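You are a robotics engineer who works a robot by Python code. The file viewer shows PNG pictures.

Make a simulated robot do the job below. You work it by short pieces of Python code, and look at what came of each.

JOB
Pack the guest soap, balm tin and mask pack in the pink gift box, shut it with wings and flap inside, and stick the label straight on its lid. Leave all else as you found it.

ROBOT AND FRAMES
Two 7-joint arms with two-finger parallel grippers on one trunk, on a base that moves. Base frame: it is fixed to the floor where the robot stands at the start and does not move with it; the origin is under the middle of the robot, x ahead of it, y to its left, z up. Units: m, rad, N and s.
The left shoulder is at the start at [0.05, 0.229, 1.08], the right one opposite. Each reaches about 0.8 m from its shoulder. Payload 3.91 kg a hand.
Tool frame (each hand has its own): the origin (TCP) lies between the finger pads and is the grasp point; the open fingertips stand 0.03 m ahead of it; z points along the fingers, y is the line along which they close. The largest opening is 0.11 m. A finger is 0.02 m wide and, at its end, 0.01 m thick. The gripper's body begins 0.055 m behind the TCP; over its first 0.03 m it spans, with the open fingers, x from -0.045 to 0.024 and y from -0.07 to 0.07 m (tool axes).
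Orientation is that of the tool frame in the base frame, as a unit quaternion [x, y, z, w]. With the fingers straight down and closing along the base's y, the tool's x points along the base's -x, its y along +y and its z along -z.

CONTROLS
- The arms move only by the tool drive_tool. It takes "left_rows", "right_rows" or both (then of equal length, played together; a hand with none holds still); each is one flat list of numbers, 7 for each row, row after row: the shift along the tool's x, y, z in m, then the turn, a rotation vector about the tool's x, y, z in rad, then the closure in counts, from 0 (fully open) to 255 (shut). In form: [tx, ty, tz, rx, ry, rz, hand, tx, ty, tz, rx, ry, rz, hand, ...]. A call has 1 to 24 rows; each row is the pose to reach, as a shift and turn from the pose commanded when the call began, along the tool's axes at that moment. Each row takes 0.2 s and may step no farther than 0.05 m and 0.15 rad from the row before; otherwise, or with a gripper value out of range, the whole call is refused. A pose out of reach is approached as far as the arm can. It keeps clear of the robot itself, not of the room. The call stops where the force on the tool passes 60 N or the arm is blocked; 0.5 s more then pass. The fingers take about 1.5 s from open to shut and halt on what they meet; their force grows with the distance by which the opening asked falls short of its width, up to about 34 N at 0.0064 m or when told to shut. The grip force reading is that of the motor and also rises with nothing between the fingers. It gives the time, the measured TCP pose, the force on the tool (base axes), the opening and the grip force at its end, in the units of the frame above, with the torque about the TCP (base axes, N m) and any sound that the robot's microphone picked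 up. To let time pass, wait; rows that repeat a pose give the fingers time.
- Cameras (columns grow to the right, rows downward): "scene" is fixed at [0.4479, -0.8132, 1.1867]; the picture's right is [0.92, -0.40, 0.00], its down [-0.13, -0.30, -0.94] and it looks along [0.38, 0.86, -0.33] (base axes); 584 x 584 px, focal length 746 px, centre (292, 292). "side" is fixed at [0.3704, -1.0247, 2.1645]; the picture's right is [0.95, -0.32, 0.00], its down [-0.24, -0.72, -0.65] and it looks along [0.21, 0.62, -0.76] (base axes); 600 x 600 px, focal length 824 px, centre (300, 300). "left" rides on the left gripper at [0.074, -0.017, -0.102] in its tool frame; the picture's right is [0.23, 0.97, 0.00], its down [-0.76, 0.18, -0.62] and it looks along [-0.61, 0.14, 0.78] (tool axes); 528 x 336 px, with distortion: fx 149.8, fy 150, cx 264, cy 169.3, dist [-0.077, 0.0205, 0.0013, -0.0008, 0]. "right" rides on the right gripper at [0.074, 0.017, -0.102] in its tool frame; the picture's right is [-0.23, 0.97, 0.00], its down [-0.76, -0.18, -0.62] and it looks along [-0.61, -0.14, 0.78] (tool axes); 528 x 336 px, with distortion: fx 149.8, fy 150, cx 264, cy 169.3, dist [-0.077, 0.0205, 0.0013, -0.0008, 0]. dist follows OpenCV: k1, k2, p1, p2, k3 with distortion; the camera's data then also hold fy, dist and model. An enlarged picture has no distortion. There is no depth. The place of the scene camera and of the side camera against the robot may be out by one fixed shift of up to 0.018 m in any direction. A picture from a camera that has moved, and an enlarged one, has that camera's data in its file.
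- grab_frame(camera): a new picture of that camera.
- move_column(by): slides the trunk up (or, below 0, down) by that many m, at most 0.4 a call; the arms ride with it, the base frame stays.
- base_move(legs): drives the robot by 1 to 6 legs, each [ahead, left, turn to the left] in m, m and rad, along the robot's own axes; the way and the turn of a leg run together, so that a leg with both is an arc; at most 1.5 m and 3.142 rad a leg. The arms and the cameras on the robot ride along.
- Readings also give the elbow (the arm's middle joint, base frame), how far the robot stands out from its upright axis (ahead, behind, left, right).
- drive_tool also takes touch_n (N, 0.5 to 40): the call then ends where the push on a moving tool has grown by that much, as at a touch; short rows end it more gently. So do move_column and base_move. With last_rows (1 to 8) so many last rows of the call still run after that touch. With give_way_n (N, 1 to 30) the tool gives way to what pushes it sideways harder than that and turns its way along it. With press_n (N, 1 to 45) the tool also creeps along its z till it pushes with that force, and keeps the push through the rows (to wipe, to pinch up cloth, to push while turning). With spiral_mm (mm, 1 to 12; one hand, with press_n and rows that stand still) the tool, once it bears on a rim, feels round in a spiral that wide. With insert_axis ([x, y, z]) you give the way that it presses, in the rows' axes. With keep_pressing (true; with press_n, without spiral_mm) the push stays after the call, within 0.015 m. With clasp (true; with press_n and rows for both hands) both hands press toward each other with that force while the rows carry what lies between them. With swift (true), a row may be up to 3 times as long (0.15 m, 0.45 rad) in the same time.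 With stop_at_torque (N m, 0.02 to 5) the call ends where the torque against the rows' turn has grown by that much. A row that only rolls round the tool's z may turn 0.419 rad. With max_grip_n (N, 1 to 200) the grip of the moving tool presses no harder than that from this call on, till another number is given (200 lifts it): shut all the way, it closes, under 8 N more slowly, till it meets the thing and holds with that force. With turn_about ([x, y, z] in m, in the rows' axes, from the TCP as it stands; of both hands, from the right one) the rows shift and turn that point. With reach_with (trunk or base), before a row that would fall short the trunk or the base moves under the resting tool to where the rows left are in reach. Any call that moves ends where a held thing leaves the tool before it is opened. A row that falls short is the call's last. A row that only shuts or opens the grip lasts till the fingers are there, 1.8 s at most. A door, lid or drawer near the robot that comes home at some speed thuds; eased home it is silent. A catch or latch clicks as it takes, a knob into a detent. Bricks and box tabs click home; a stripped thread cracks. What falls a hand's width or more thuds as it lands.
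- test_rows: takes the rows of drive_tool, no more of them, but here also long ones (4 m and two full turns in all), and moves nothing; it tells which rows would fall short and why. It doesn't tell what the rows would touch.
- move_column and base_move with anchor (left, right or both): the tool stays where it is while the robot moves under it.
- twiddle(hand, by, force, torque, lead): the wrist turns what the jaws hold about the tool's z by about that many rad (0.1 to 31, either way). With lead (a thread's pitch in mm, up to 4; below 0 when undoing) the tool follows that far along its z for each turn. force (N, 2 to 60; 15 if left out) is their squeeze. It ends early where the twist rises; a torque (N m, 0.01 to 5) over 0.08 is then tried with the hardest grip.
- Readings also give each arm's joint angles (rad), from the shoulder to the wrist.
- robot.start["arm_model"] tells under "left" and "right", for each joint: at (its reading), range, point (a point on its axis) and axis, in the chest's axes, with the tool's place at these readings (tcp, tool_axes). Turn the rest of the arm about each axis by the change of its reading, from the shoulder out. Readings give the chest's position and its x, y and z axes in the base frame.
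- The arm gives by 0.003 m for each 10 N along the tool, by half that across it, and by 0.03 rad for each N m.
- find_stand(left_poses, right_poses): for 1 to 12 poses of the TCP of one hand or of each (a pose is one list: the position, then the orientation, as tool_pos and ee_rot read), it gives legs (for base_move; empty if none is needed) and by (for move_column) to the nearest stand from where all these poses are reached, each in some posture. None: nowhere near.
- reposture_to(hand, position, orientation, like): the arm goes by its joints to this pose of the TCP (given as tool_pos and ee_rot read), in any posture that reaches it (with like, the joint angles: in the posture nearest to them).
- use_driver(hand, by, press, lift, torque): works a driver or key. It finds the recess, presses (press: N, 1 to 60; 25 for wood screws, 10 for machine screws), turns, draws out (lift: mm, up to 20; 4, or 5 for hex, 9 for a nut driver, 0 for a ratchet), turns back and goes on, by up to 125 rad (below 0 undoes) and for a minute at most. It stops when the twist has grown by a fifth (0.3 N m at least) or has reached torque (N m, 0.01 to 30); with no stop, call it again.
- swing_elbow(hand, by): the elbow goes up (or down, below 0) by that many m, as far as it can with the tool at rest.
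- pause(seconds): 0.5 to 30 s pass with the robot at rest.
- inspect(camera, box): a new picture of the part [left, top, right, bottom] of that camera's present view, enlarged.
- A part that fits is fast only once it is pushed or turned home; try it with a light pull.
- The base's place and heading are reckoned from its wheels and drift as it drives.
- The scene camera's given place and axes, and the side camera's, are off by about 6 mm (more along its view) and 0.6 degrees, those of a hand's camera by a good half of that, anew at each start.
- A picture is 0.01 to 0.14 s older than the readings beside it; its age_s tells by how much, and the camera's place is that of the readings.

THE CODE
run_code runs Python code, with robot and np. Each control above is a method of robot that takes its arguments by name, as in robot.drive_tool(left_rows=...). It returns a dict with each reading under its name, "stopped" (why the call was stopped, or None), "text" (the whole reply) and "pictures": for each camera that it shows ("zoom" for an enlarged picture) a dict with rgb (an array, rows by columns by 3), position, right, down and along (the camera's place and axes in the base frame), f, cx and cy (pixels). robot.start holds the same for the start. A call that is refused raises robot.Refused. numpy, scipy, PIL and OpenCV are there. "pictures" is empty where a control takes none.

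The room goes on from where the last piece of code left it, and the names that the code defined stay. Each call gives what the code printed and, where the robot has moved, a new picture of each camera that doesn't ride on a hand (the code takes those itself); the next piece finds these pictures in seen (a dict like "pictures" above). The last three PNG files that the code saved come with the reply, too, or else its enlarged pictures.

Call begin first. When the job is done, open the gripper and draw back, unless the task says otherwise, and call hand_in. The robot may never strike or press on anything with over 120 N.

Request:
begin()

```text
The code runs in /workdir/runs/start0.
clock: 0.0
left_tool_pos: [0.4287, 0.1528, 0.9621]
left_ee_rot: [0.0, 1.0, 0.0, 0.0]
left_ft_force: [0.0, 0.4, 0.5]
left_moment: [0.0, 0.02, 0.03]
left_grip_width: 0.1098
left_finger_force: 0.0
left_joint angles: [1.325, 0.628, -1.023, 1.878, 1.491, -2.011, 1.178]
left_elbow: [0.3068, 0.4019, 1.0285]
right_tool_pos: [0.3893, -0.1488, 0.9692]
right_ee_rot: [0.0, 1.0, 0.001, 0.001]
right_ft_force: [-0.8, 0.1, -0.5]
right_moment: [0.02, -0.03, 0.01]
right_grip_width: 0.1098
right_finger_force: 0.0
right_joint angles: [1.382, 0.684, -1.077, 2.025, -1.539, 1.967, -1.829]
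right_elbow: [0.2999, -0.4128, 1.0425]
trunk travel left (down, up): [-0.3, 0.203]
robot x, y, heading: [0.001, 0.0003, 0.004]
stands out: [0.473, 0.295, 0.467, 0.48]
chest position: [-0.0, -0.0001, 1.0794]
chest axes: [[1.0, 0.0, 0.0], [0.0, 1.0, 0.0], [0.0, 0.0, 1.0]]
at 0 s; pictures: scene, side
```

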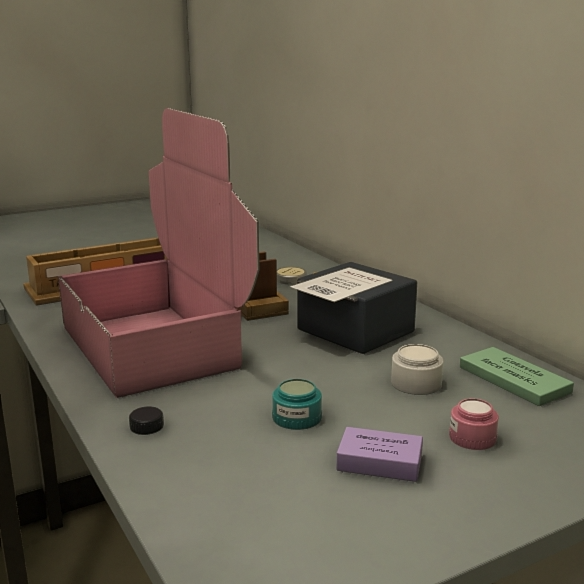

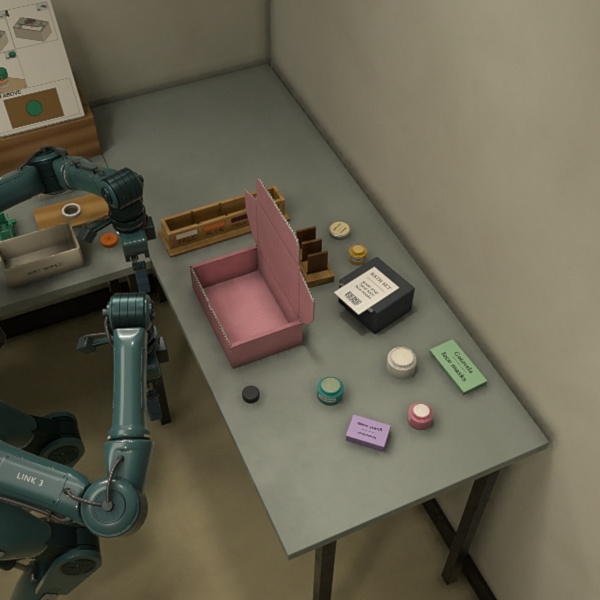

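```python
from PIL import Image
import json
print(robot.start.keys())
print(robot.start['arm_model'])
def save(p,name):
    Image.fromarray(np.asarray(p['rgb']).astype(np.uint8)).save(name)
for k,v in robot.start['pictures'].items():
    print(k,{a:b for a,b in v.items() if a!='rgb'})
r=robot.inspect(camera='side',box=[290,190,430,330]); z1=r['pictures']['zoom']; print(r['text']); print(z1['rgb'].shape)
r=robot.inspect(camera='scene',box=[20,90,330,400]); z2=r['pictures']['zoom']
r=robot.inspect(camera='side',box=[160,160,360,380]); z3=r['pictures']['zoom']
```

```text
dict_keys(['stopped', 'text', 'clock', 'left_tool_pos', 'left_ee_rot', 'left_ft_force', 'left_moment', 'left_grip_width', 'left_finger_force', 'left_joint angles', 'left_elbow', 'right_tool_pos', 'right_ee_rot', 'right_ft_force', 'right_moment', 'right_grip_width', 'right_finger_force', 'right_joint angles', 'right_elbow', 'trunk travel left (down, up)', 'robot x, y, heading', 'stands out', 'chest position', 'chest axes', 'pictures', 'arm_model'])
{'left': {'at': [1.32453, 0.62797, -1.02224, 1.87832, 1.49121, -2.0101, 1.1774], 'range': [[-1.15192, 2.96706], [-0.40143, 2.56563], [-2.56563, 2.56563], [0.03491, 2.51327], [-2.86234, 2.86234], [-2.00713, 2.00713], [-3.00197, 3.00197]], 'point': [[0.05, 0.1646, 0.0], [0.05, 0.229, 0.0], [0.123, 0.2836, -0.0183], [0.3056, 0.3973, -0.0535], [0.3575, 0.3241, -0.0141], [0.4283, 0.1536, 0.0727], [0.4283, 0.1536, 0.0177]], 'axis': [[0.0, -1.0, 0.0], [0.2437, 0.0, 0.9698], [-0.7848, -0.5875, 0.1972], [0.0891, -0.4219, -0.9022], [-0.347, 0.8359, -0.4252], [-0.9236, -0.3834, 0.0], [0.0, -0.0001, 1.0]], 'slides': [False, False, False, False, False, False, False], 'tcp': [0.4283, 0.1536, -0.1173], 'tool_axes': [[-1.0, -0.0001, 0.0], [-0.0001, 1.0, 0.0001], [0.0, 0.0001, -1.0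]]}, 'right': {'at': [1.38317, 0.68365, -1.07634, 2.02545, -1.53938, 1.96751, -1.82963], 'range': [[-1.15192, 2.96706], [-0.40143, 2.56563], [-2.56563, 2.56563], [0.03491, 2.51327], [-2.86234, 2.86234], [-2.00713, 2.00713], [-3.00197, 3.00197]], 'point': [[0.05, -0.1646, 0.0], [0.05, -0.229, 0.0], [0.1208, -0.2877, -0.0134], [0.2988, -0.4111, -0.0376], [0.3407, -0.331, 0.0004], [0.3888, -0.1494, 0.0798], [0.3889, -0.1492, 0.0248]], 'axis': [[0.0, -1.0, 0.0], [-0.1865, 0.0, -0.9824], [0.7617, -0.6316, -0.1446], [-0.1303, -0.3679, 0.9207], [0.2358, 0.8905, 0.3892], [-0.9667, 0.2561, -0.0003], [0.001, 0.0029, -1.0]], 'slides': [False, False, False, False, False, False, False], 'tcp': [0.389, -0.1488, -0.1102], 'tool_axes': [[-1.0, 0.0001, -0.001], [0.0001, 1.0, 0.0029], [0.001, 0.0029, -1.0]]}}
scene {'position': array([ 0.4479, -0.8132,  1.1867]), 'right': array([ 0.9161, -0.401 ,  0.    ]), 'down': array([-0.1326, -0.3028, -0.9438]), 'along': array([ 0.3785,  0.8646, -0.3306]), 'f': 746.4, 'cx': 292.0, 'cy': 292.0, 'age_s': 0.066}
right {'position': array([ 0.3158, -0.1325,  1.073 ]), 'right': array([0.2269, 0.9739, 0.0039]), 'down': array([ 0.76  , -0.1795,  0.6247]), 'along': array([ 0.609 , -0.1387, -0.7809]), 'f': 149.8, 'cx': 264.0, 'cy': 169.3, 'fy': 150.0, 'dist': array([-0.077 ,  0.0205,  0.0013, -0.0008,  0.    ]), 'model': 'radial', 'age_s': 0.027}
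left {'position': array([0.3552, 0.1367, 1.063 ]), 'right': array([-0.2269,  0.9739, -0.0019]), 'down': array([0.7613, 0.1786, 0.6233]), 'along': array([ 0.6075,  0.1399, -0.7819]), 'f': 149.8, 'cx': 264.0, 'cy': 169.3, 'fy': 150.0, 'dist': array([-0.077 ,  0.0205,  0.0013, -0.0008,  0.    ]), 'model': 'radial', 'age_s': 0.049}
side {'position': array([ 0.3704, -1.0247,  2.1645]), 'right': array([ 0.947 , -0.3213,  0.    ]), 'down': array([-0.2439, -0.7187, -0.6511]), 'along': array([ 0.2092,  0.6166, -0.759 ]), 'f': 824.2, 'cx': 300.0, 'cy': 300.0, 'age_s': 0.104}
4.29 times; it has an f, cx and cy of its own
(600, 600, 3)
at 0 s; pictures: 002_zoom.png, 003_zoom.png, 004_zoom.png
```

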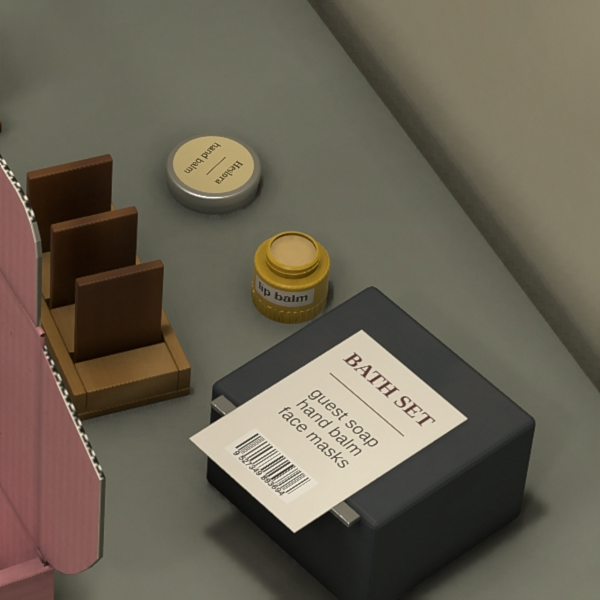

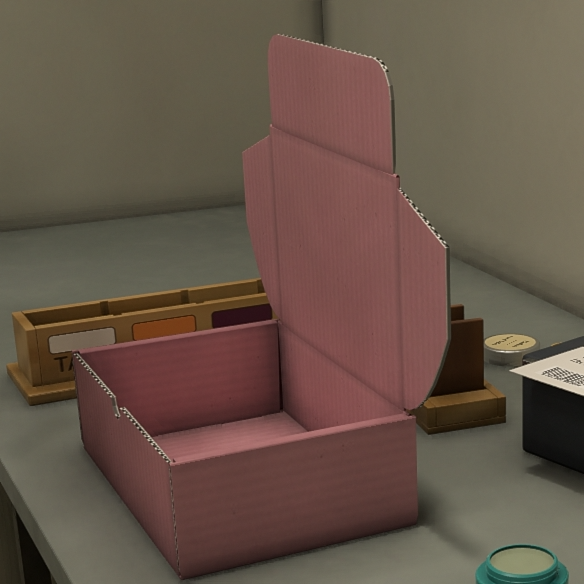

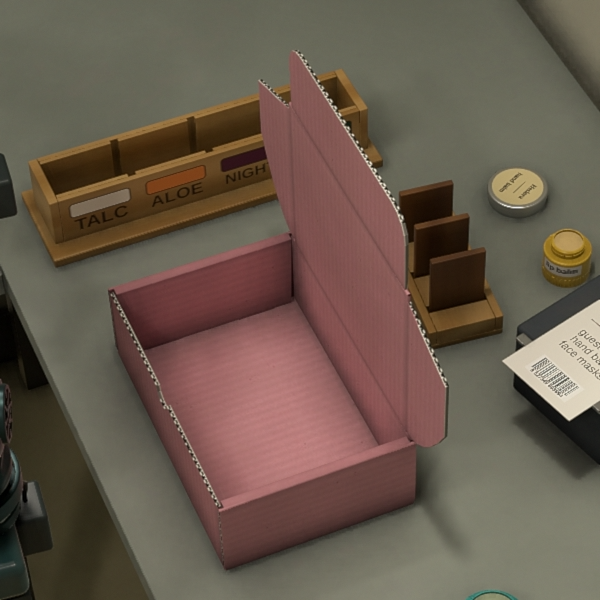

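```python
import cv2
from scipy.spatial.transform import Rotation as Rot
np.set_printoptions(precision=4,suppress=True,linewidth=160)
def ray(p,u,v):
    if 'dist' in p and p['dist'] is not None:
        K=np.array([[p['f'],0,p['cx']],[0,p['fy'],p['cy']],[0,0,1.]])
        q=cv2.undistortPointsIter(np.array([[[u,v]]],float),K,np.array(p['dist'],float),None,None,(3,100,1e-9))[0,0]
        x,y=q
    else:
        x=(u-p['cx'])/p['f']; y=(v-p['cy'])/p.get('fy',p['f'])
    d=np.array(p['along'])+x*np.array(p['right'])+y*np.array(p['down'])
    return np.array(p['position'],float),d/np.linalg.norm(d)
def onz(p,u,v,z):
    o,d=ray(p,u,v); return o+d*(z-o[2])/d[2]
def onplane(p,u,v,pt,n):
    o,d=ray(p,u,v); n=np.array(n,float); return o+d*((np.array(pt)-o)@n)/(d@n)
def tri(*obs):
    A=np.zeros((3,3));b=np.zeros(3);rs=[]
    for p,u,v in obs:
        o,d=ray(p,u,v);M=np.eye(3)-np.outer(d,d);A+=M;b+=M@o;rs.append((o,M))
    X=np.linalg.solve(A,b)
    return X,[round(float(np.linalg.norm(M@(X-o))),4) for o,M in rs]
def proj(p,X):
    X=np.atleast_2d(X)-np.array(p['position'])
    c=np.stack([X@np.array(p['right']),X@np.array(p['down']),X@np.array(p['along'])],1)
    x=c[:,0]/c[:,2];y=c[:,1]/c[:,2]
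    if 'dist' in p and p['dist'] is not None:
        k1,k2,p1,p2,k3=p['dist'];r2=x*x+y*y;s=1+k1*r2+k2*r2**2+k3*r2**3
        x,y=x*s+2*p1*x*y+p2*(r2+2*x*x),y*s+p1*(r2+2*y*y)+2*p2*x*y
    return np.stack([p['cx']+p['f']*x,p['cy']+p.get('fy',p['f'])*y],1)
def save(p,name,s=1):
    im=Image.fromarray(np.asarray(p['rgb']).astype(np.uint8))
    if s!=1: im=im.resize((int(im.width*s),int(im.height*s)),Image.BICUBIC)
    im.save(name)
S0=robot.start['pictures']
save(S0['left'],'l.png',2);save(S0['right'],'r.png',2)
print({k:v for k,v in z2.items() if k!='rgb'})
for n,a,b in [('near front top',(171,462),(218,508)),('near front bot',(181,578),(226,569)),('near back top',(415,416),(415,442)),('near back bot',(417,523),(415,501)),('far front top',(74,353),(111,291)),('far back top',(277,320),(291,234)),('far back in bot',(281,410),(293,300)),('lid top near',(397,176),(408,290)),('lid top far',(271,126),(290,105)),('wing near',(447,246),(447,385)),('wing far',(244,151),(259,80))]:
    print(n,*tri((z2,*a),(z3,*b)))
print('tin',tri((z2,510,342),(z3,518,187)))
print('soap',tri((S0['scene'],381,446),(S0['side'],369,429)))
print('mask',tri((S0['scene'],516,369),(S0['side'],458,364)))
print('label corner',tri((z2,509,370),(z3,503,358)))
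```

```text
{'position': array([ 0.4479, -0.8132,  1.1867]), 'right': array([ 0.9161, -0.401 ,  0.    ]), 'down': array([-0.1326, -0.3028, -0.9438]), 'along': array([ 0.3785,  0.8646, -0.3306]), 'f': 1406.2, 'cx': 512.4, 'cy': 380.5, 'age_s': 0.066}
near front top [ 0.5626 -0.0462  0.8739] [0.0057, 0.0057]
near front bot [ 0.5631 -0.0469  0.7997] [0.0051, 0.0051]
near back top [ 0.7157 -0.037   0.8765] [0.0053, 0.0053]
near back bot [ 0.7163 -0.0348  0.8023] [0.0051, 0.0051]
far front top [0.5396 0.1889 0.8724] [0.0044, 0.0044]
far back top [0.6905 0.1987 0.8763] [0.0046, 0.0046]
far back in bot [0.6878 0.1927 0.8057] [0.0049, 0.0049]
lid top near [ 0.715  -0.0202  1.0242] [0.0044, 0.0044]
lid top far [0.6917 0.1864 1.0252] [0.0041, 0.0041]
wing near [ 0.7202 -0.0883  0.9962] [0.0044, 0.0044]
wing far [0.6854 0.2514 0.997 ] [0.0045, 0.0045]
tin (array([0.9036, 0.2441, 0.8186]), [0.0045, 0.0045])
soap (array([ 0.7659, -0.2821,  0.8192]), [0.0053, 0.0053])
mask (array([ 0.9905, -0.2007,  0.8218]), [0.0052, 0.0052])
label corner (array([0.8046, 0.0187, 0.8773]), [0.0045, 0.0045])
at 0 s; pictures: l.png, r.png
```

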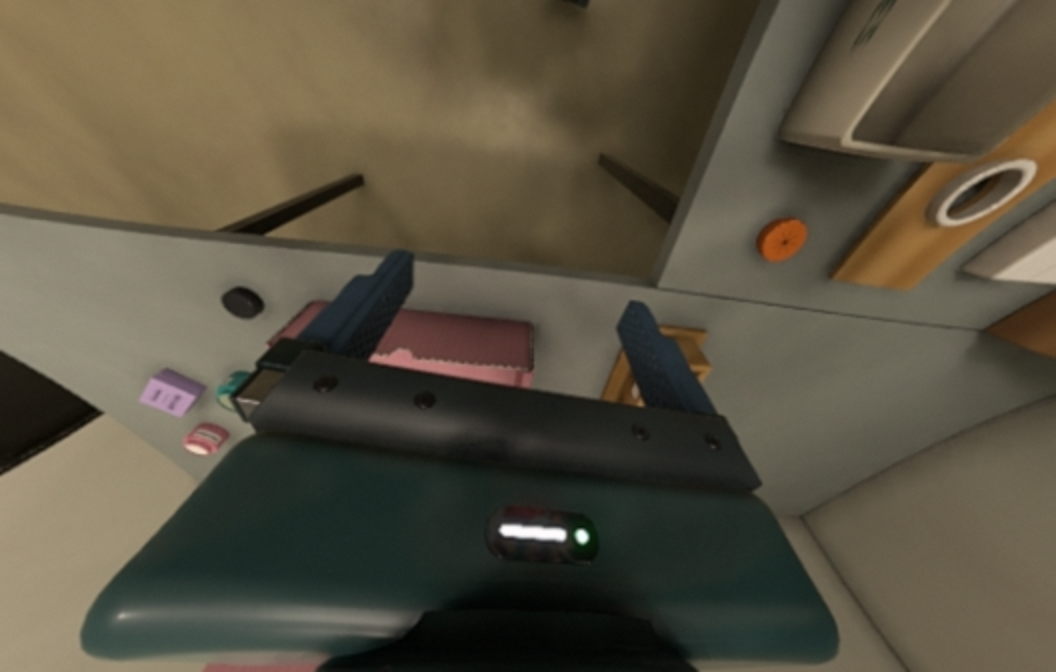

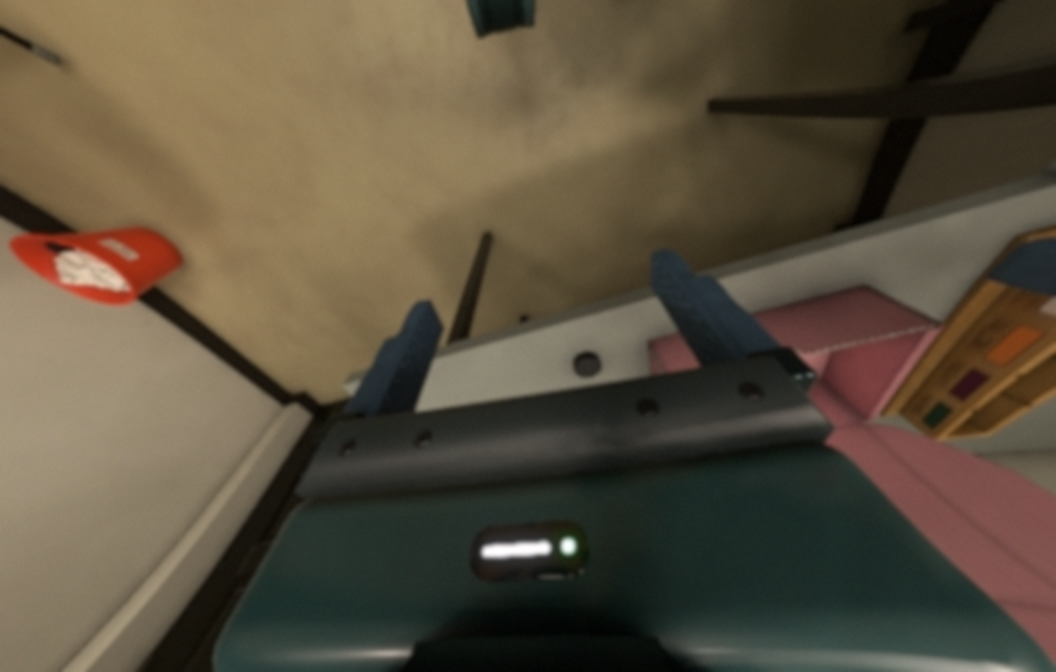

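```python
sd=S0['side'];sc=S0['scene']
for n,uv in [('front near corner',(288,556)),('back near corner',(550,441)),('front mid',(160,300)),('back far',(270,64)),('front far',(90,104)),('t2 corner',(140,265)),('t2 edge',(0,300))]:
    print(n,onz(sd,*uv,0.80))
z4=robot.inspect(camera='scene',box=[270,230,430,390])['pictures']['zoom']
z5=robot.inspect(camera='scene',box=[320,300,584,564])['pictures']['zoom']
z6=robot.inspect(camera='side',box=[310,290,500,480])['pictures']['zoom']
```

```text
front near corner [ 0.5403 -0.4597  0.8   ]
back near corner [ 1.0833 -0.4036  0.8   ]
front mid [0.4573 0.1819 0.8   ]
back far [0.9532 0.963  0.8   ]
front far [0.4289 0.9388 0.8   ]
t2 corner [0.437 0.299 0.8  ]
t2 edge [0.1268 0.294  0.8   ]
at 0 s; pictures: 005_zoom.png, 006_zoom.png, 007_zoom.png
```

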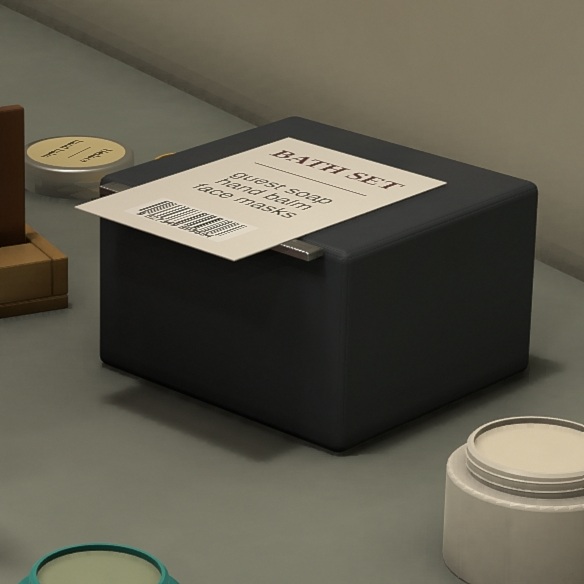

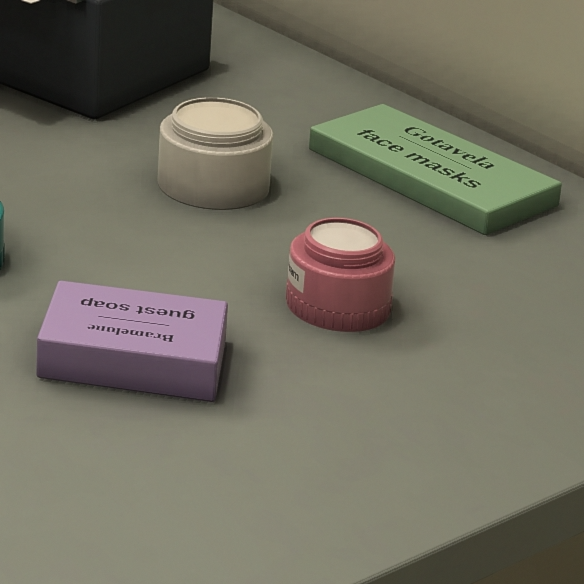

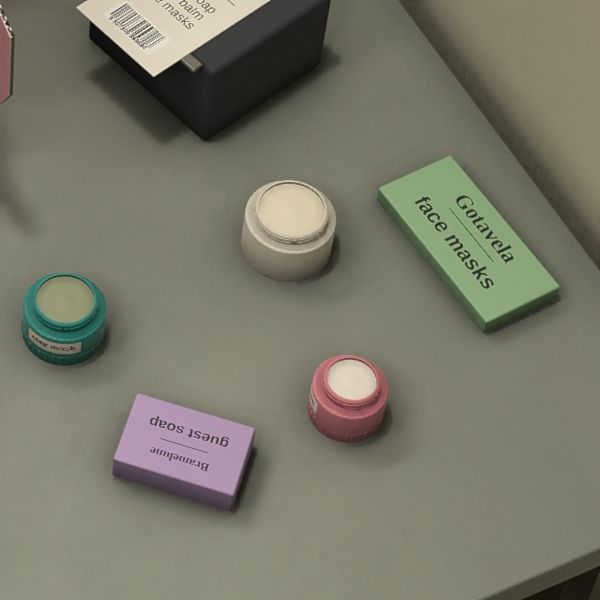

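```python
for n,a,b in [('soap1',(58,282),(138,394)),('soap2',(227,301),(255,428)),('soap3',(219,364),(234,496)),('soap4',(37,338),(113,459)),('soap3b',(216,400),(232,510)),
  ('mask1',(310,126),(379,188)),('mask2',(383,104),(450,155)),('mask3',(561,183),(559,287)),('mask4',(488,211),(486,322)),('mask4b',(486,234),(485,333))]:
    print(n,*tri((z5,*a),(z6,*b)))
for n,a,b in [('lab FL',(75,207),(189,438)),('lab FR',(236,260),(296,532)),('lab BR',(447,183),(467,418)),('lab BL',(290,138),(362,330)),('bar R',(310,252),(349,520)),('disp FR',(345,254),(370,530)),('disp BR',(537,188),(534,422)),('disp BL',(309,117),(373,287))]:
    print(n,*tri((z4,*a),(z1,*b)))
L=dict(robot.start)
def upd(r):
    global L
    for k,v in r.items():
        if k not in('pictures','text','stopped'): L[k]=v
    return r
def pose(h): return np.array(L[h+'_tool_pos'],float),Rot.from_quat(L[h+'_ee_rot'])
Rdown=Rot.from_quat([0,1,0,0])
for nm,P in [('mask',[0.99,-0.2,0.83]),('soap',[0.766,-0.28,0.83])]:
    print(nm,robot.find_stand(right_poses=[P+[0,1,0,0]])['text'])
print('tin',robot.find_stand(left_poses=[[0.90,0.244,0.83,0,1,0,0]])['text'])
z7=robot.inspect(camera='side',box=[0,300,300,600])['pictures']['zoom']
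z8=robot.inspect(camera='side',box=[0,60,300,360])['pictures']['zoom']
```

```text
soap1 [ 0.7487 -0.2449  0.8231] [0.005, 0.005]
soap2 [ 0.8051 -0.2922  0.8262] [0.005, 0.005]
soap3 [ 0.7759 -0.331   0.8252] [0.0053, 0.0053]
soap4 [ 0.7184 -0.2832  0.8238] [0.0055, 0.0055]
soap3b [ 0.7762 -0.3303  0.808 ] [0.0052, 0.0052]
mask1 [ 0.9523 -0.1481  0.8216] [0.0043, 0.0043]
mask2 [ 1.0078 -0.1383  0.821 ] [0.0046, 0.0046]
mask3 [ 1.0253 -0.2562  0.8224] [0.0039, 0.0039]
mask4 [ 0.9705 -0.2657  0.8228] [0.0043, 0.0043]
mask4b [ 0.9717 -0.2655  0.8099] [0.0039, 0.0039]
lab FL [0.8033 0.0156 0.8781] [0.005, 0.005]
lab FR [ 0.83   -0.0568  0.8788] [0.0048, 0.0048]
lab BR [ 0.9341 -0.0178  0.8801] [0.0046, 0.0046]
lab BL [0.9083 0.0534 0.8795] [0.0047, 0.0047]
bar R [ 0.8569 -0.0578  0.8782] [0.005, 0.005]
disp FR [ 0.8636 -0.0685  0.8802] [0.0055, 0.0055]
disp BR [ 0.9648 -0.0288  0.8775] [0.0046, 0.0046]
disp BL [0.9269 0.0782 0.8788] [0.0071, 0.0071]
mask legs: [[0.3, -0.15, 0.0], [0.0, 0.0, 1.047]]
by: 0.0
soap legs: [[0.225, -0.075, 0.0]]
by: 0.0
tin legs: [[0.3, 0.0, 0.0], [0.0, 0.0, -0.262]]
by: 0.0
at 0 s; pictures: scene, side, 011_zoom.png, 012_zoom.png
```

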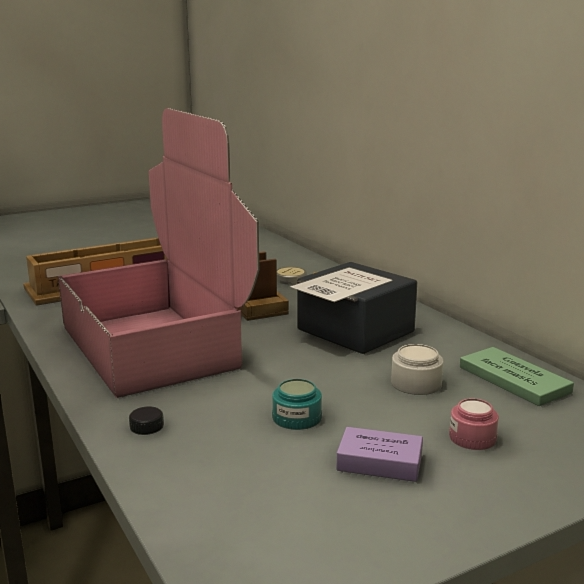

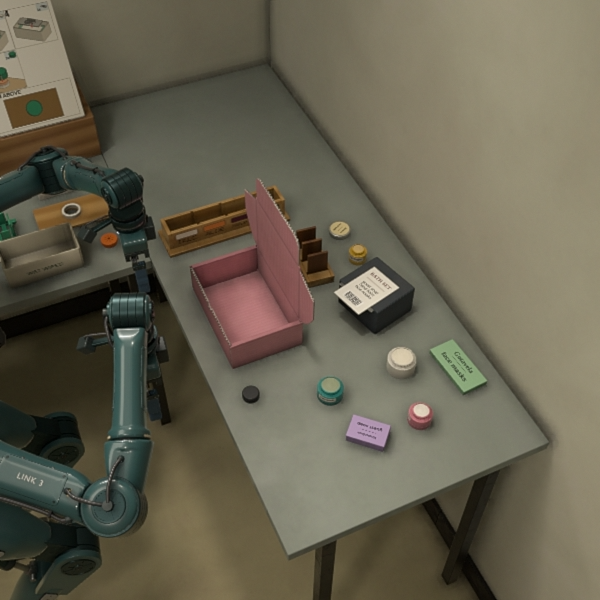

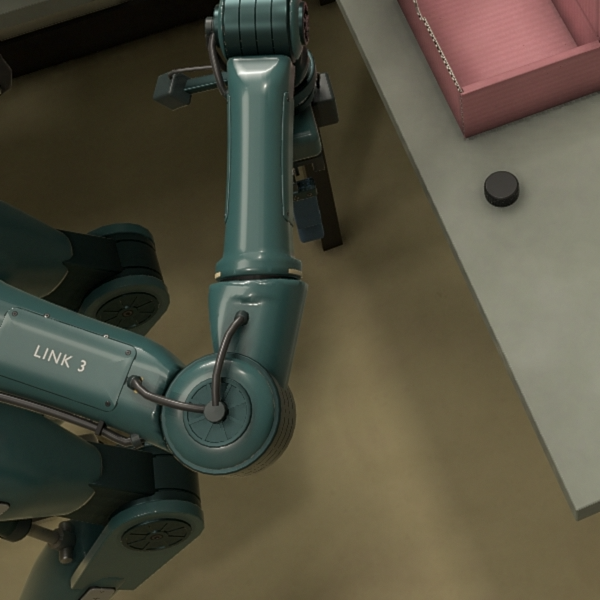

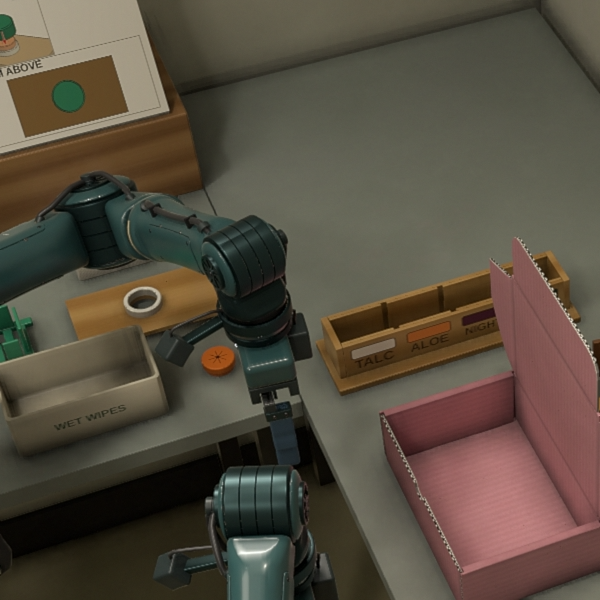

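```python
AM=robot.start['arm_model']
def fk(h,q,full=False):
    m=AM[h]; T=np.eye(4); pts=[];axs=[]
    for i in range(7):
        a=np.array(m['axis'][i]);a=a/np.linalg.norm(a);p=np.array(m['point'][i])
        pts.append((T@np.r_[p,1])[:3]);axs.append(T[:3,:3]@a)
        Rm=Rot.from_rotvec(a*(q[i]-m['at'][i])).as_matrix()
        Ti=np.eye(4);Ti[:3,:3]=Rm;Ti[:3,3]=p-Rm@p
        T=T@Ti
    P=(T@np.r_[m['tcp'],1])[:3];Rm=T[:3,:3]@np.array(m['tool_axes']).T
    return (P,Rm,np.array(pts),np.array(axs)) if full else (P,Rm)
def chest(): return np.array(L['chest position']),np.array(L['chest axes']).T
GR={'left':0,'right':0}
def w2c(w): return float(np.clip(255*(1-w/0.11),0,255))
def interp(p0,R0,wps,step=0.03,ang=0.1):
    out=[];p,R=p0,R0
    for (q,S) in wps:
        q=np.array(q,float);dv=(R.inv()*S).as_rotvec()
        n=max(1,int(np.ceil(max(np.linalg.norm(q-p)/step,np.linalg.norm(dv)/ang)-1e-9)))
        for i in range(1,n+1): out.append((p+(q-p)*i/n,R*Rot.from_rotvec(dv*i/n)))
        p,R=q,S
    return out
def mkrows(p0,R0,ps,g):
    rows=[]
    for i,(p,R) in enumerate(ps):
        rows+=list(R0.inv().apply(p-p0))+list((R0.inv()*R).as_rotvec())+[g[i] if hasattr(g,'__len__') else g]
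    return [float(x) for x in rows]
def brief(r,hs=('left','right')):
    if r.get('stopped'): print('STOPPED:',r['stopped'])
    for ln in r['text'].split('\n'):
        k=ln.split(':')[0]
        if not(k.startswith('left_') or k.startswith('right_') or k in('clock','trunk travel left (down, up)','robot x, y, heading','stands out','chest position','chest axes')): print('  >',ln)
    for h in hs:
        print(h,'p',np.array(L[h+'_tool_pos']),'q',np.array(L[h+'_ee_rot']),'F',np.array(L[h+'_ft_force']),'w',L[h+'_grip_width'],'gf',L[h+'_finger_force'],'\n    J',np.array(L[h+'_joint angles']),'el',np.array(L[h+'_elbow']))
def test(h,wps):
    p0,R0=pose(h)
    return robot.test_rows(**{h+'_rows':mkrows(p0,R0,[(np.array(a,float),b) for a,b in wps],GR[h])})['text']
def go(h,wps,g=None,step=0.03,ang=0.1,quiet=False,**kw):
    if g is not None: GR[h]=g
    p0,R0=pose(h);ps=interp(p0,R0,wps,step,ang)
    while ps:
        ch,ps=ps[:24],ps[24:]
        p0,R0=pose(h)
        r=upd(robot.drive_tool(**{h+'_rows':mkrows(p0,R0,ch,GR[h])},**kw))
        e=np.linalg.norm(pose(h)[0]-ch[-1][0]);ea=(pose(h)[1].inv()*ch[-1][1]).magnitude()
        if r['stopped'] or e>0.01 or ea>0.05:
            print('err',round(e,4),round(ea,3));break
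    if not quiet or r['stopped']: brief(r,(h,))
    return r
def grip(h,g,n=3,**kw):
    GR[h]=g
    r=upd(robot.drive_tool(**{h+'_rows':[0,0,0,0,0,0,float(g)]*n},**kw));brief(r,(h,));return r
def Rz(a): return Rot.from_euler('z',a,degrees=True)
def Ry(a): return Rot.from_euler('y',a,degrees=True)
def Rx(a): return Rot.from_euler('x',a,degrees=True)
def RT(yaw=0,tilt=0): # tilt>0: fingers lean forward
    return Rz(yaw)*Ry(-tilt)*Rdown
def cam(c): return robot.grab_frame(camera=c)['pictures'][c]
def zoom(c,box): return robot.inspect(camera=c,box=[int(b) for b in box])['pictures']['zoom']
from scipy.optimize import least_squares
f=lambda v: np.r_[(proj(sd,[v[0],-v[1]-0.035,v[2]])[0]-[77,568]),(proj(sd,[v[0],v[1]-0.035,v[2]])[0]-[63,456])]
s=least_squares(f,[0.2,0.1,0.4]);print('knee',s.x,s.fun)
for h in('left','right'):
    P,Rm=fk(h,L[h+'_joint angles']);print(P+chest()[0],Rm)
print(test('right',[([0.40,-0.30,0.98],RT(0,-25))]))
r=go('right',[([0.40,-0.30,0.98],RT(0,-25))])
print(r['pictures'].keys())
p=cam('right');save(p,'r.png',2)
```

```text
knee [0.1481 0.1452 0.4182] [ 2.3332 -0.3967 -2.5654  0.4361]
[0.4283 0.1537 0.9621] [[-1.     -0.001  -0.0003]
 [-0.001   1.      0.0016]
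 [ 0.0003  0.0016 -1.    ]]
[ 0.3889 -0.149   0.9686] [[-1.      0.0013 -0.001 ]
 [ 0.0012  1.      0.003 ]
 [ 0.001   0.003  -1.    ]]
every row is in reach
  > right joints allow a turn about the tool's z of: [5.585, -0.524]
right p [ 0.3999 -0.3004  0.9793] q [ 0.     0.976  0.003 -0.218] F [-0.2 -0.9  0.4] w 0.1098 gf 0.0 
    J [ 1.822  0.972 -1.689  1.656 -1.124  1.979 -2.388] el [ 0.2355 -0.4764  1.1273]
dict_keys([])
at 2 s; pictures: scene, side, r.png
```

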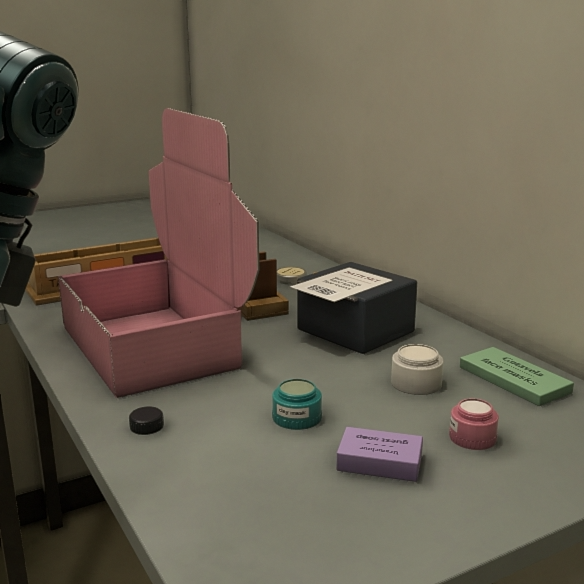

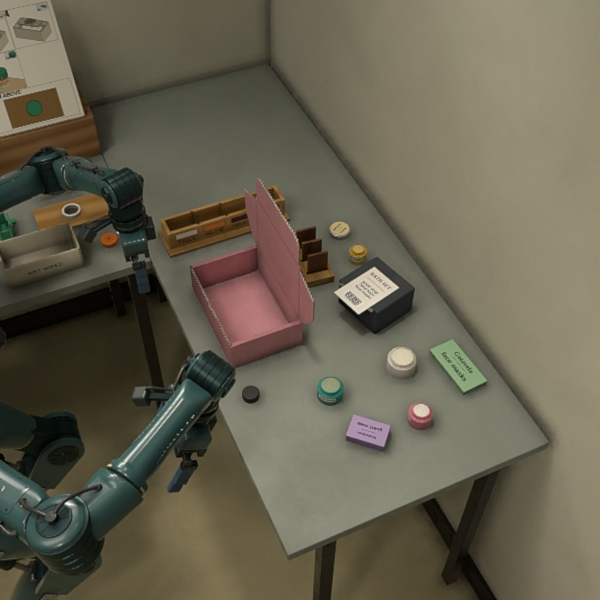

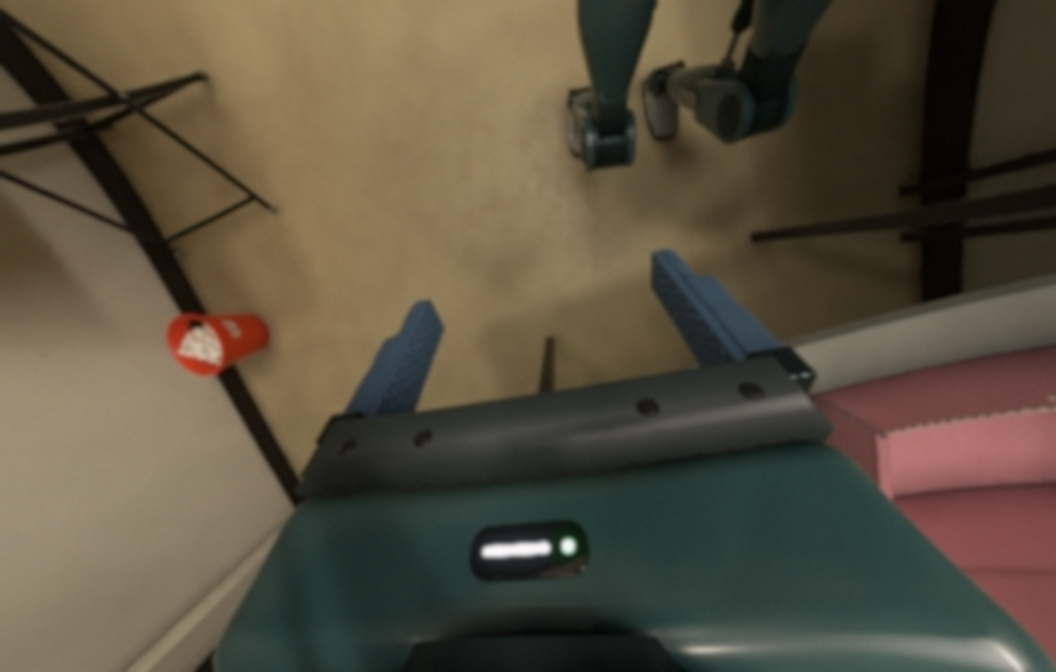

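```python
wp=[([0.48,-0.28,0.98],RT(0,0)),([0.60,-0.24,0.95],RT(60,10))]
print(test('right',wp))
r=go('right',wp)
P,R=pose('right')
def zoomat(c,X,half=40):
    p=S0[c] if c in('scene','side') else cam(c)
    u,v=proj(p,X)[0];H,W=p['rgb'].shape[:2]
    hw=half*(W/H if c in('left','right') else 1)
    u=np.clip(u,hw,W-hw);v=np.clip(v,half,H-half)
    return zoom(c,[round(u-hw),round(v-half),round(u+hw),round(v+half)])
a=zoomat('scene',P+[0,0,0.06],150);b=zoomat('side',P+[0,0,0.03],75)
```

```text
right hand would fall short: row 2 (row 2: joint 7 at its end (1 is at the shoulder); short by 0.065 m and 0.541 rad; another posture of the arm reaches the last pose; with reach_with the robot looks for a place from which the rows are in reach)
err 0.0643 0.524
  > right hand out of reach, approached as far as the arm can: row 11 (row 11: joint 7 at its end (1 is at the shoulder); short by 0.006 m and 0.052 rad)
  > right joints allow a turn about the tool's z of: [5.934, 0.0]
right p [ 0.5406 -0.2591  0.9657] q [-0.261  0.964  0.02   0.04 ] F [-0.1  0.2 -0.4] w 0.1098 gf 0.0 
    J [ 1.618  0.784 -1.4    1.438 -1.557  1.688 -3.011] el [ 0.2849 -0.4339  1.0925]
at 5 s; pictures: scene, side, 020_zoom.png, 021_zoom.png
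```

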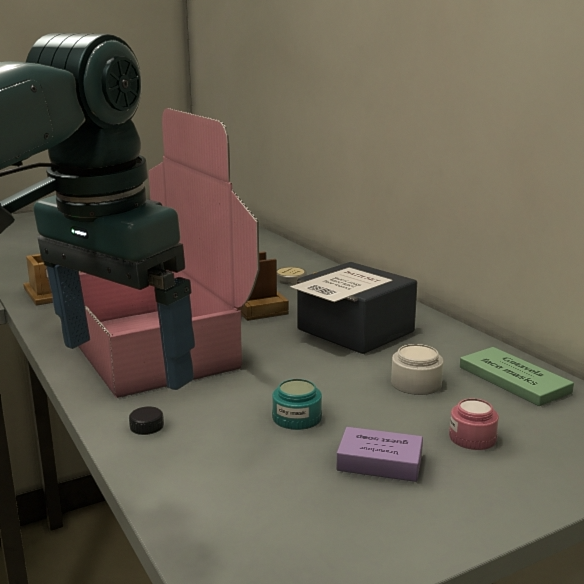

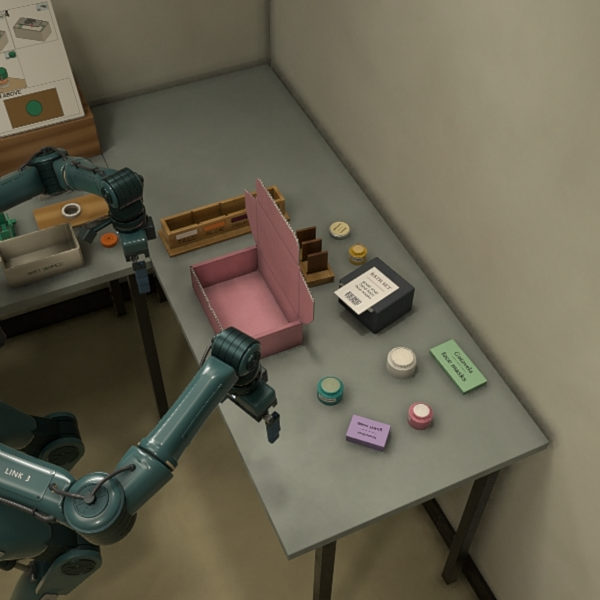

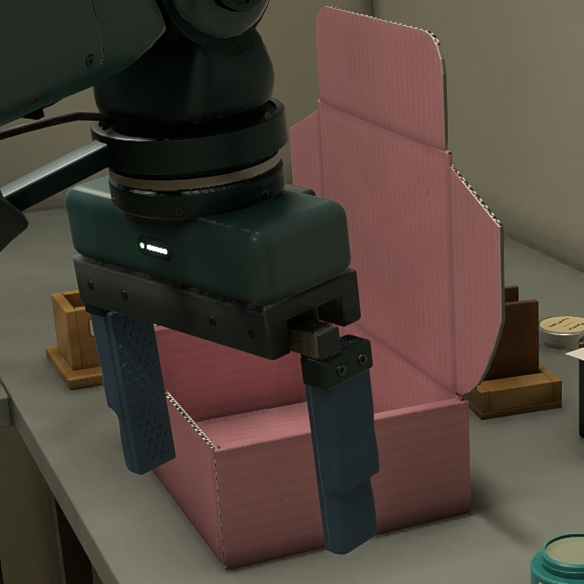

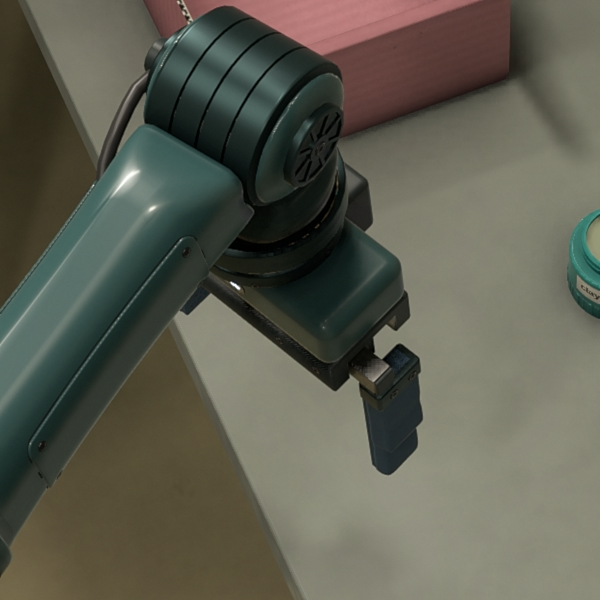

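```python
from PIL import ImageDraw
def boxedges(lo,hi):
    c=np.array([[x,y,z] for x in(lo[0],hi[0]) for y in(lo[1],hi[1]) for z in(lo[2],hi[2])])
    return [(c[i],c[j]) for i in range(8) for j in range(i+1,8) if bin(i^j).count('1')==1]
def fingers(h):
    P,R=pose(h);w=L[h+'_grip_width']/2;E=[]
    for s in(1,-1):
        for a,b in boxedges([-0.01,s*w,-0.04],[0.01,s*(w+0.01),0.03]): E.append((P+R.apply(a),P+R.apply(b)))
    return E
def overlay(p,E,name,s=1,col=(255,255,0),pts=(),grid=0):
    im=Image.fromarray(np.asarray(p['rgb']).astype(np.uint8))
    if s!=1: im=im.resize((int(im.width*s),int(im.height*s)),Image.BICUBIC)
    d=ImageDraw.Draw(im)
    for a,b in E:
        uv=proj(p,np.linspace(a,b,6))*s
        d.line([tuple(x) for x in uv],fill=col,width=1)
    for X in pts:
        u,v=proj(p,X)[0]*s;d.ellipse([u-3,v-3,u+3,v+3],outline=(0,255,255))
    if name: im.save(name)
    return im
_go=go
def go(h,wps,g=None,force=False,**kw):
    if not force:
        t=test(h,wps)
        if 'every row is in reach' not in t:
            print('NOT RUN:',t);raise RuntimeError('reach')
    return _go(h,wps,g=g,**kw)
overlay(a,fingers('right'),'a.png');overlay(b,fingers('right'),'b.png')
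p=zoom('right',[140,60,420,238]);overlay(p,fingers('right'),'c.png',2)
```

```text
at 5 s; pictures: a.png, b.png, c.png
```

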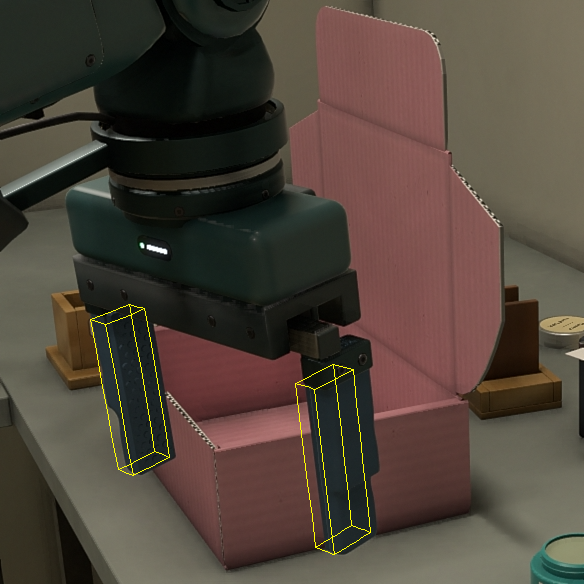

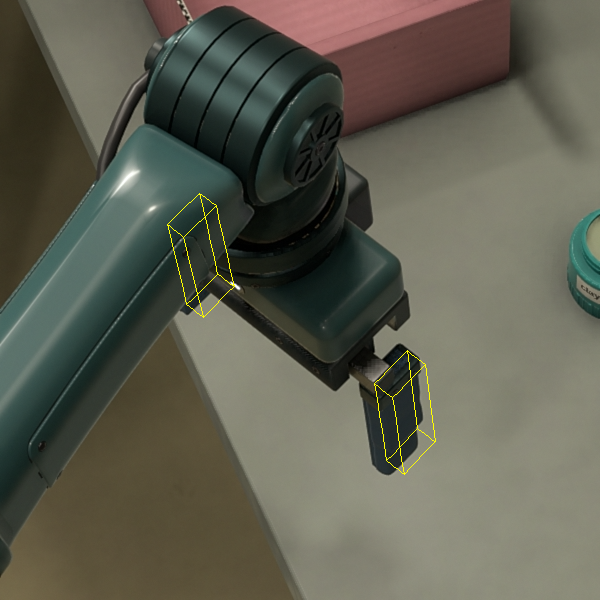

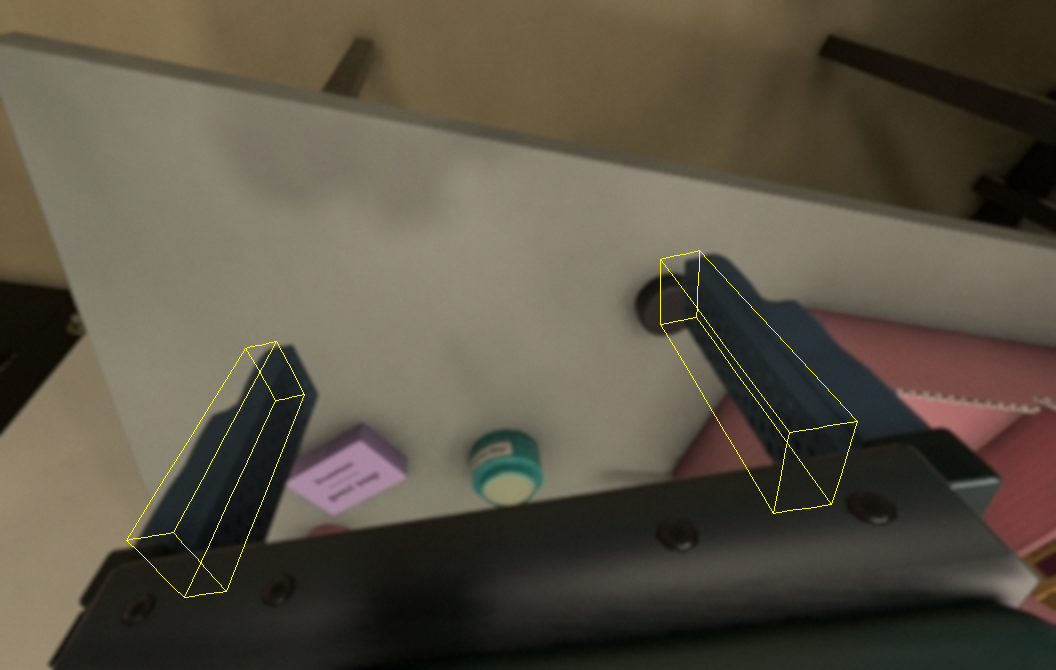

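```python
cal0=dict(a=a,b=b,c=p,pose=pose('right'))
r=go('right',[([0.50,-0.27,0.99],RT(0,0))])
r=upd(robot.base_move(legs=[[0.17,-0.02,0.075]]));brief(r);print(L['robot x, y, heading'],L['chest position'],L['chest axes'],L['stands out'])
```

```text
> right joints allow a turn about the tool's z of: [5.411, -0.524]
right p [ 0.499  -0.2709  0.99  ] q [-0.001  1.     0.001  0.001] F [0.2 0.2 0.4] w 0.1098 gf 0.1 
    J [ 1.67   0.846 -1.393  1.557 -1.506  1.82  -2.421] el [ 0.2689 -0.4482  1.103 ]
left p [0.5883 0.1721 0.9625] q [-0.038  0.999  0.001  0.   ] F [-0.5  0.4 -0.2] w 0.1098 gf 0.1 
    J [ 1.325  0.625 -1.016  1.878  1.491 -2.016  1.178] el [0.4481 0.406  1.0239]
right p [ 0.6925 -0.2451  0.9899] q [-0.035  0.999  0.002  0.001] F [ 0.3 -0.5  0.4] w 0.1098 gf 0.1 
    J [ 1.67   0.846 -1.393  1.557 -1.504  1.82  -2.412] el [ 0.4735 -0.4413  1.103 ]
[0.1728, -0.013, 0.077] [0.174, -0.014, 1.0794] [[0.9971, 0.0757, -0.0003], [-0.0757, 0.9971, 0.0], [0.0003, 0.0, 1.0]] [0.548, 0.295, 0.467, 0.515]
at 8 s; pictures: scene, side
```

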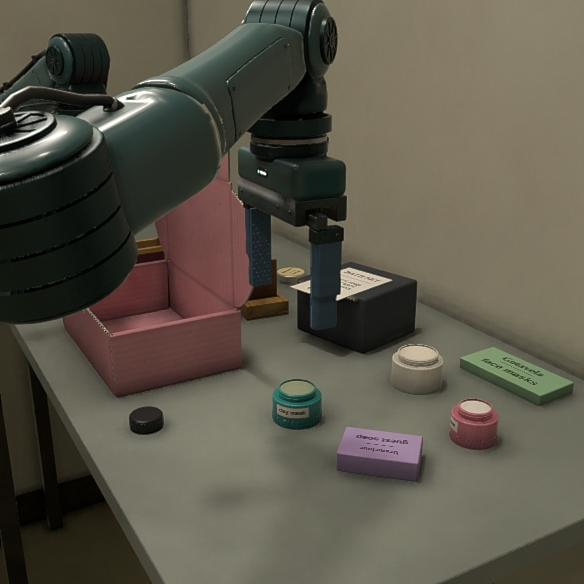

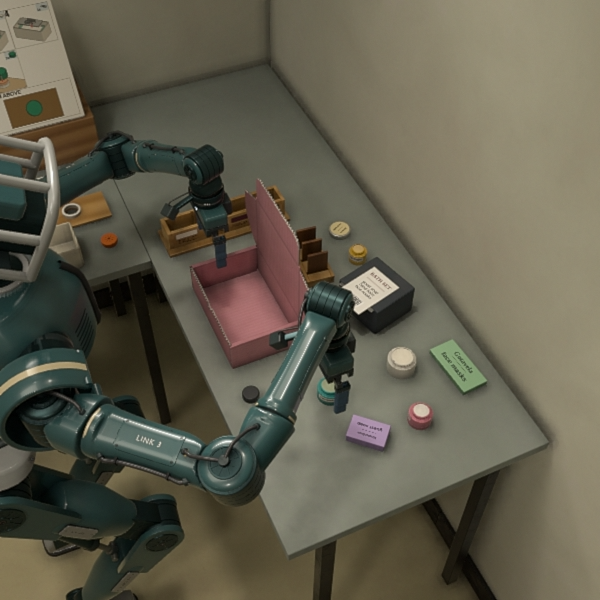

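```python
def zc(c,X,half,p=None):
    p=p or (S0[c] if c in('scene','side') else cam(c))
    u,v=proj(p,X)[0];H,W=p['rgb'].shape[:2]
    hw=half*(W/H)
    u=np.clip(u,hw,W-hw);v=np.clip(v,half,H-half)
    return zoom(c,[round(u-hw),round(v-half),round(u+hw),round(v+half)])
def montage(ims,name,cols=2):
    ims=[Image.fromarray(np.asarray(i['rgb']).astype(np.uint8)) if isinstance(i,dict) else i for i in ims]
    w=max(i.width for i in ims);h=max(i.height for i in ims);rows=(len(ims)+cols-1)//cols
    M=Image.new('RGB',(w*cols,h*rows))
    for k,i in enumerate(ims): M.paste(i,((k%cols)*w,(k//cols)*h))
    M.save(name)
soapC=np.array([0.762,-0.288,0.824]);labC=np.array([0.869,-0.001,0.879]);maskC=np.array([0.989,-0.202,0.822])
V={}
for nm,P,yaw,tilt in [('A',[0.765,-0.29,0.92],-40,0),('B',[0.74,-0.27,0.95],-120,0),('C',[0.72,-0.25,0.95],-210,0)]:
    go('right',[(P,RT(yaw,tilt))],quiet=True,ang=0.14)
    upd(robot.pause(seconds=0.5))
    p=cam('right');P,R=pose('right')
    V[nm]=dict(pose=(P,R),full=p,soap=zc('right',soapC,40,p),lab=zc('right',labC,40,p),mask=zc('right',maskC,40,p),sc=zc('scene',P+[0,0,-0.01],80),sd=zc('side',P+[0,0,-0.01],55),E=fingers('right'))
montage([V[n][k] for n in 'ABC' for k in('full','soap')],'a.png')
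montage([V[n][k] for n in 'ABC' for k in('lab','mask')],'b.png')
montage([overlay(V[n][k],V[n]['E'],None) for k in('sc','sd') for n in 'ABC'],'c.png',3)
```

```text
at 16 s; pictures: scene, side, a.png, b.png, c.png
```

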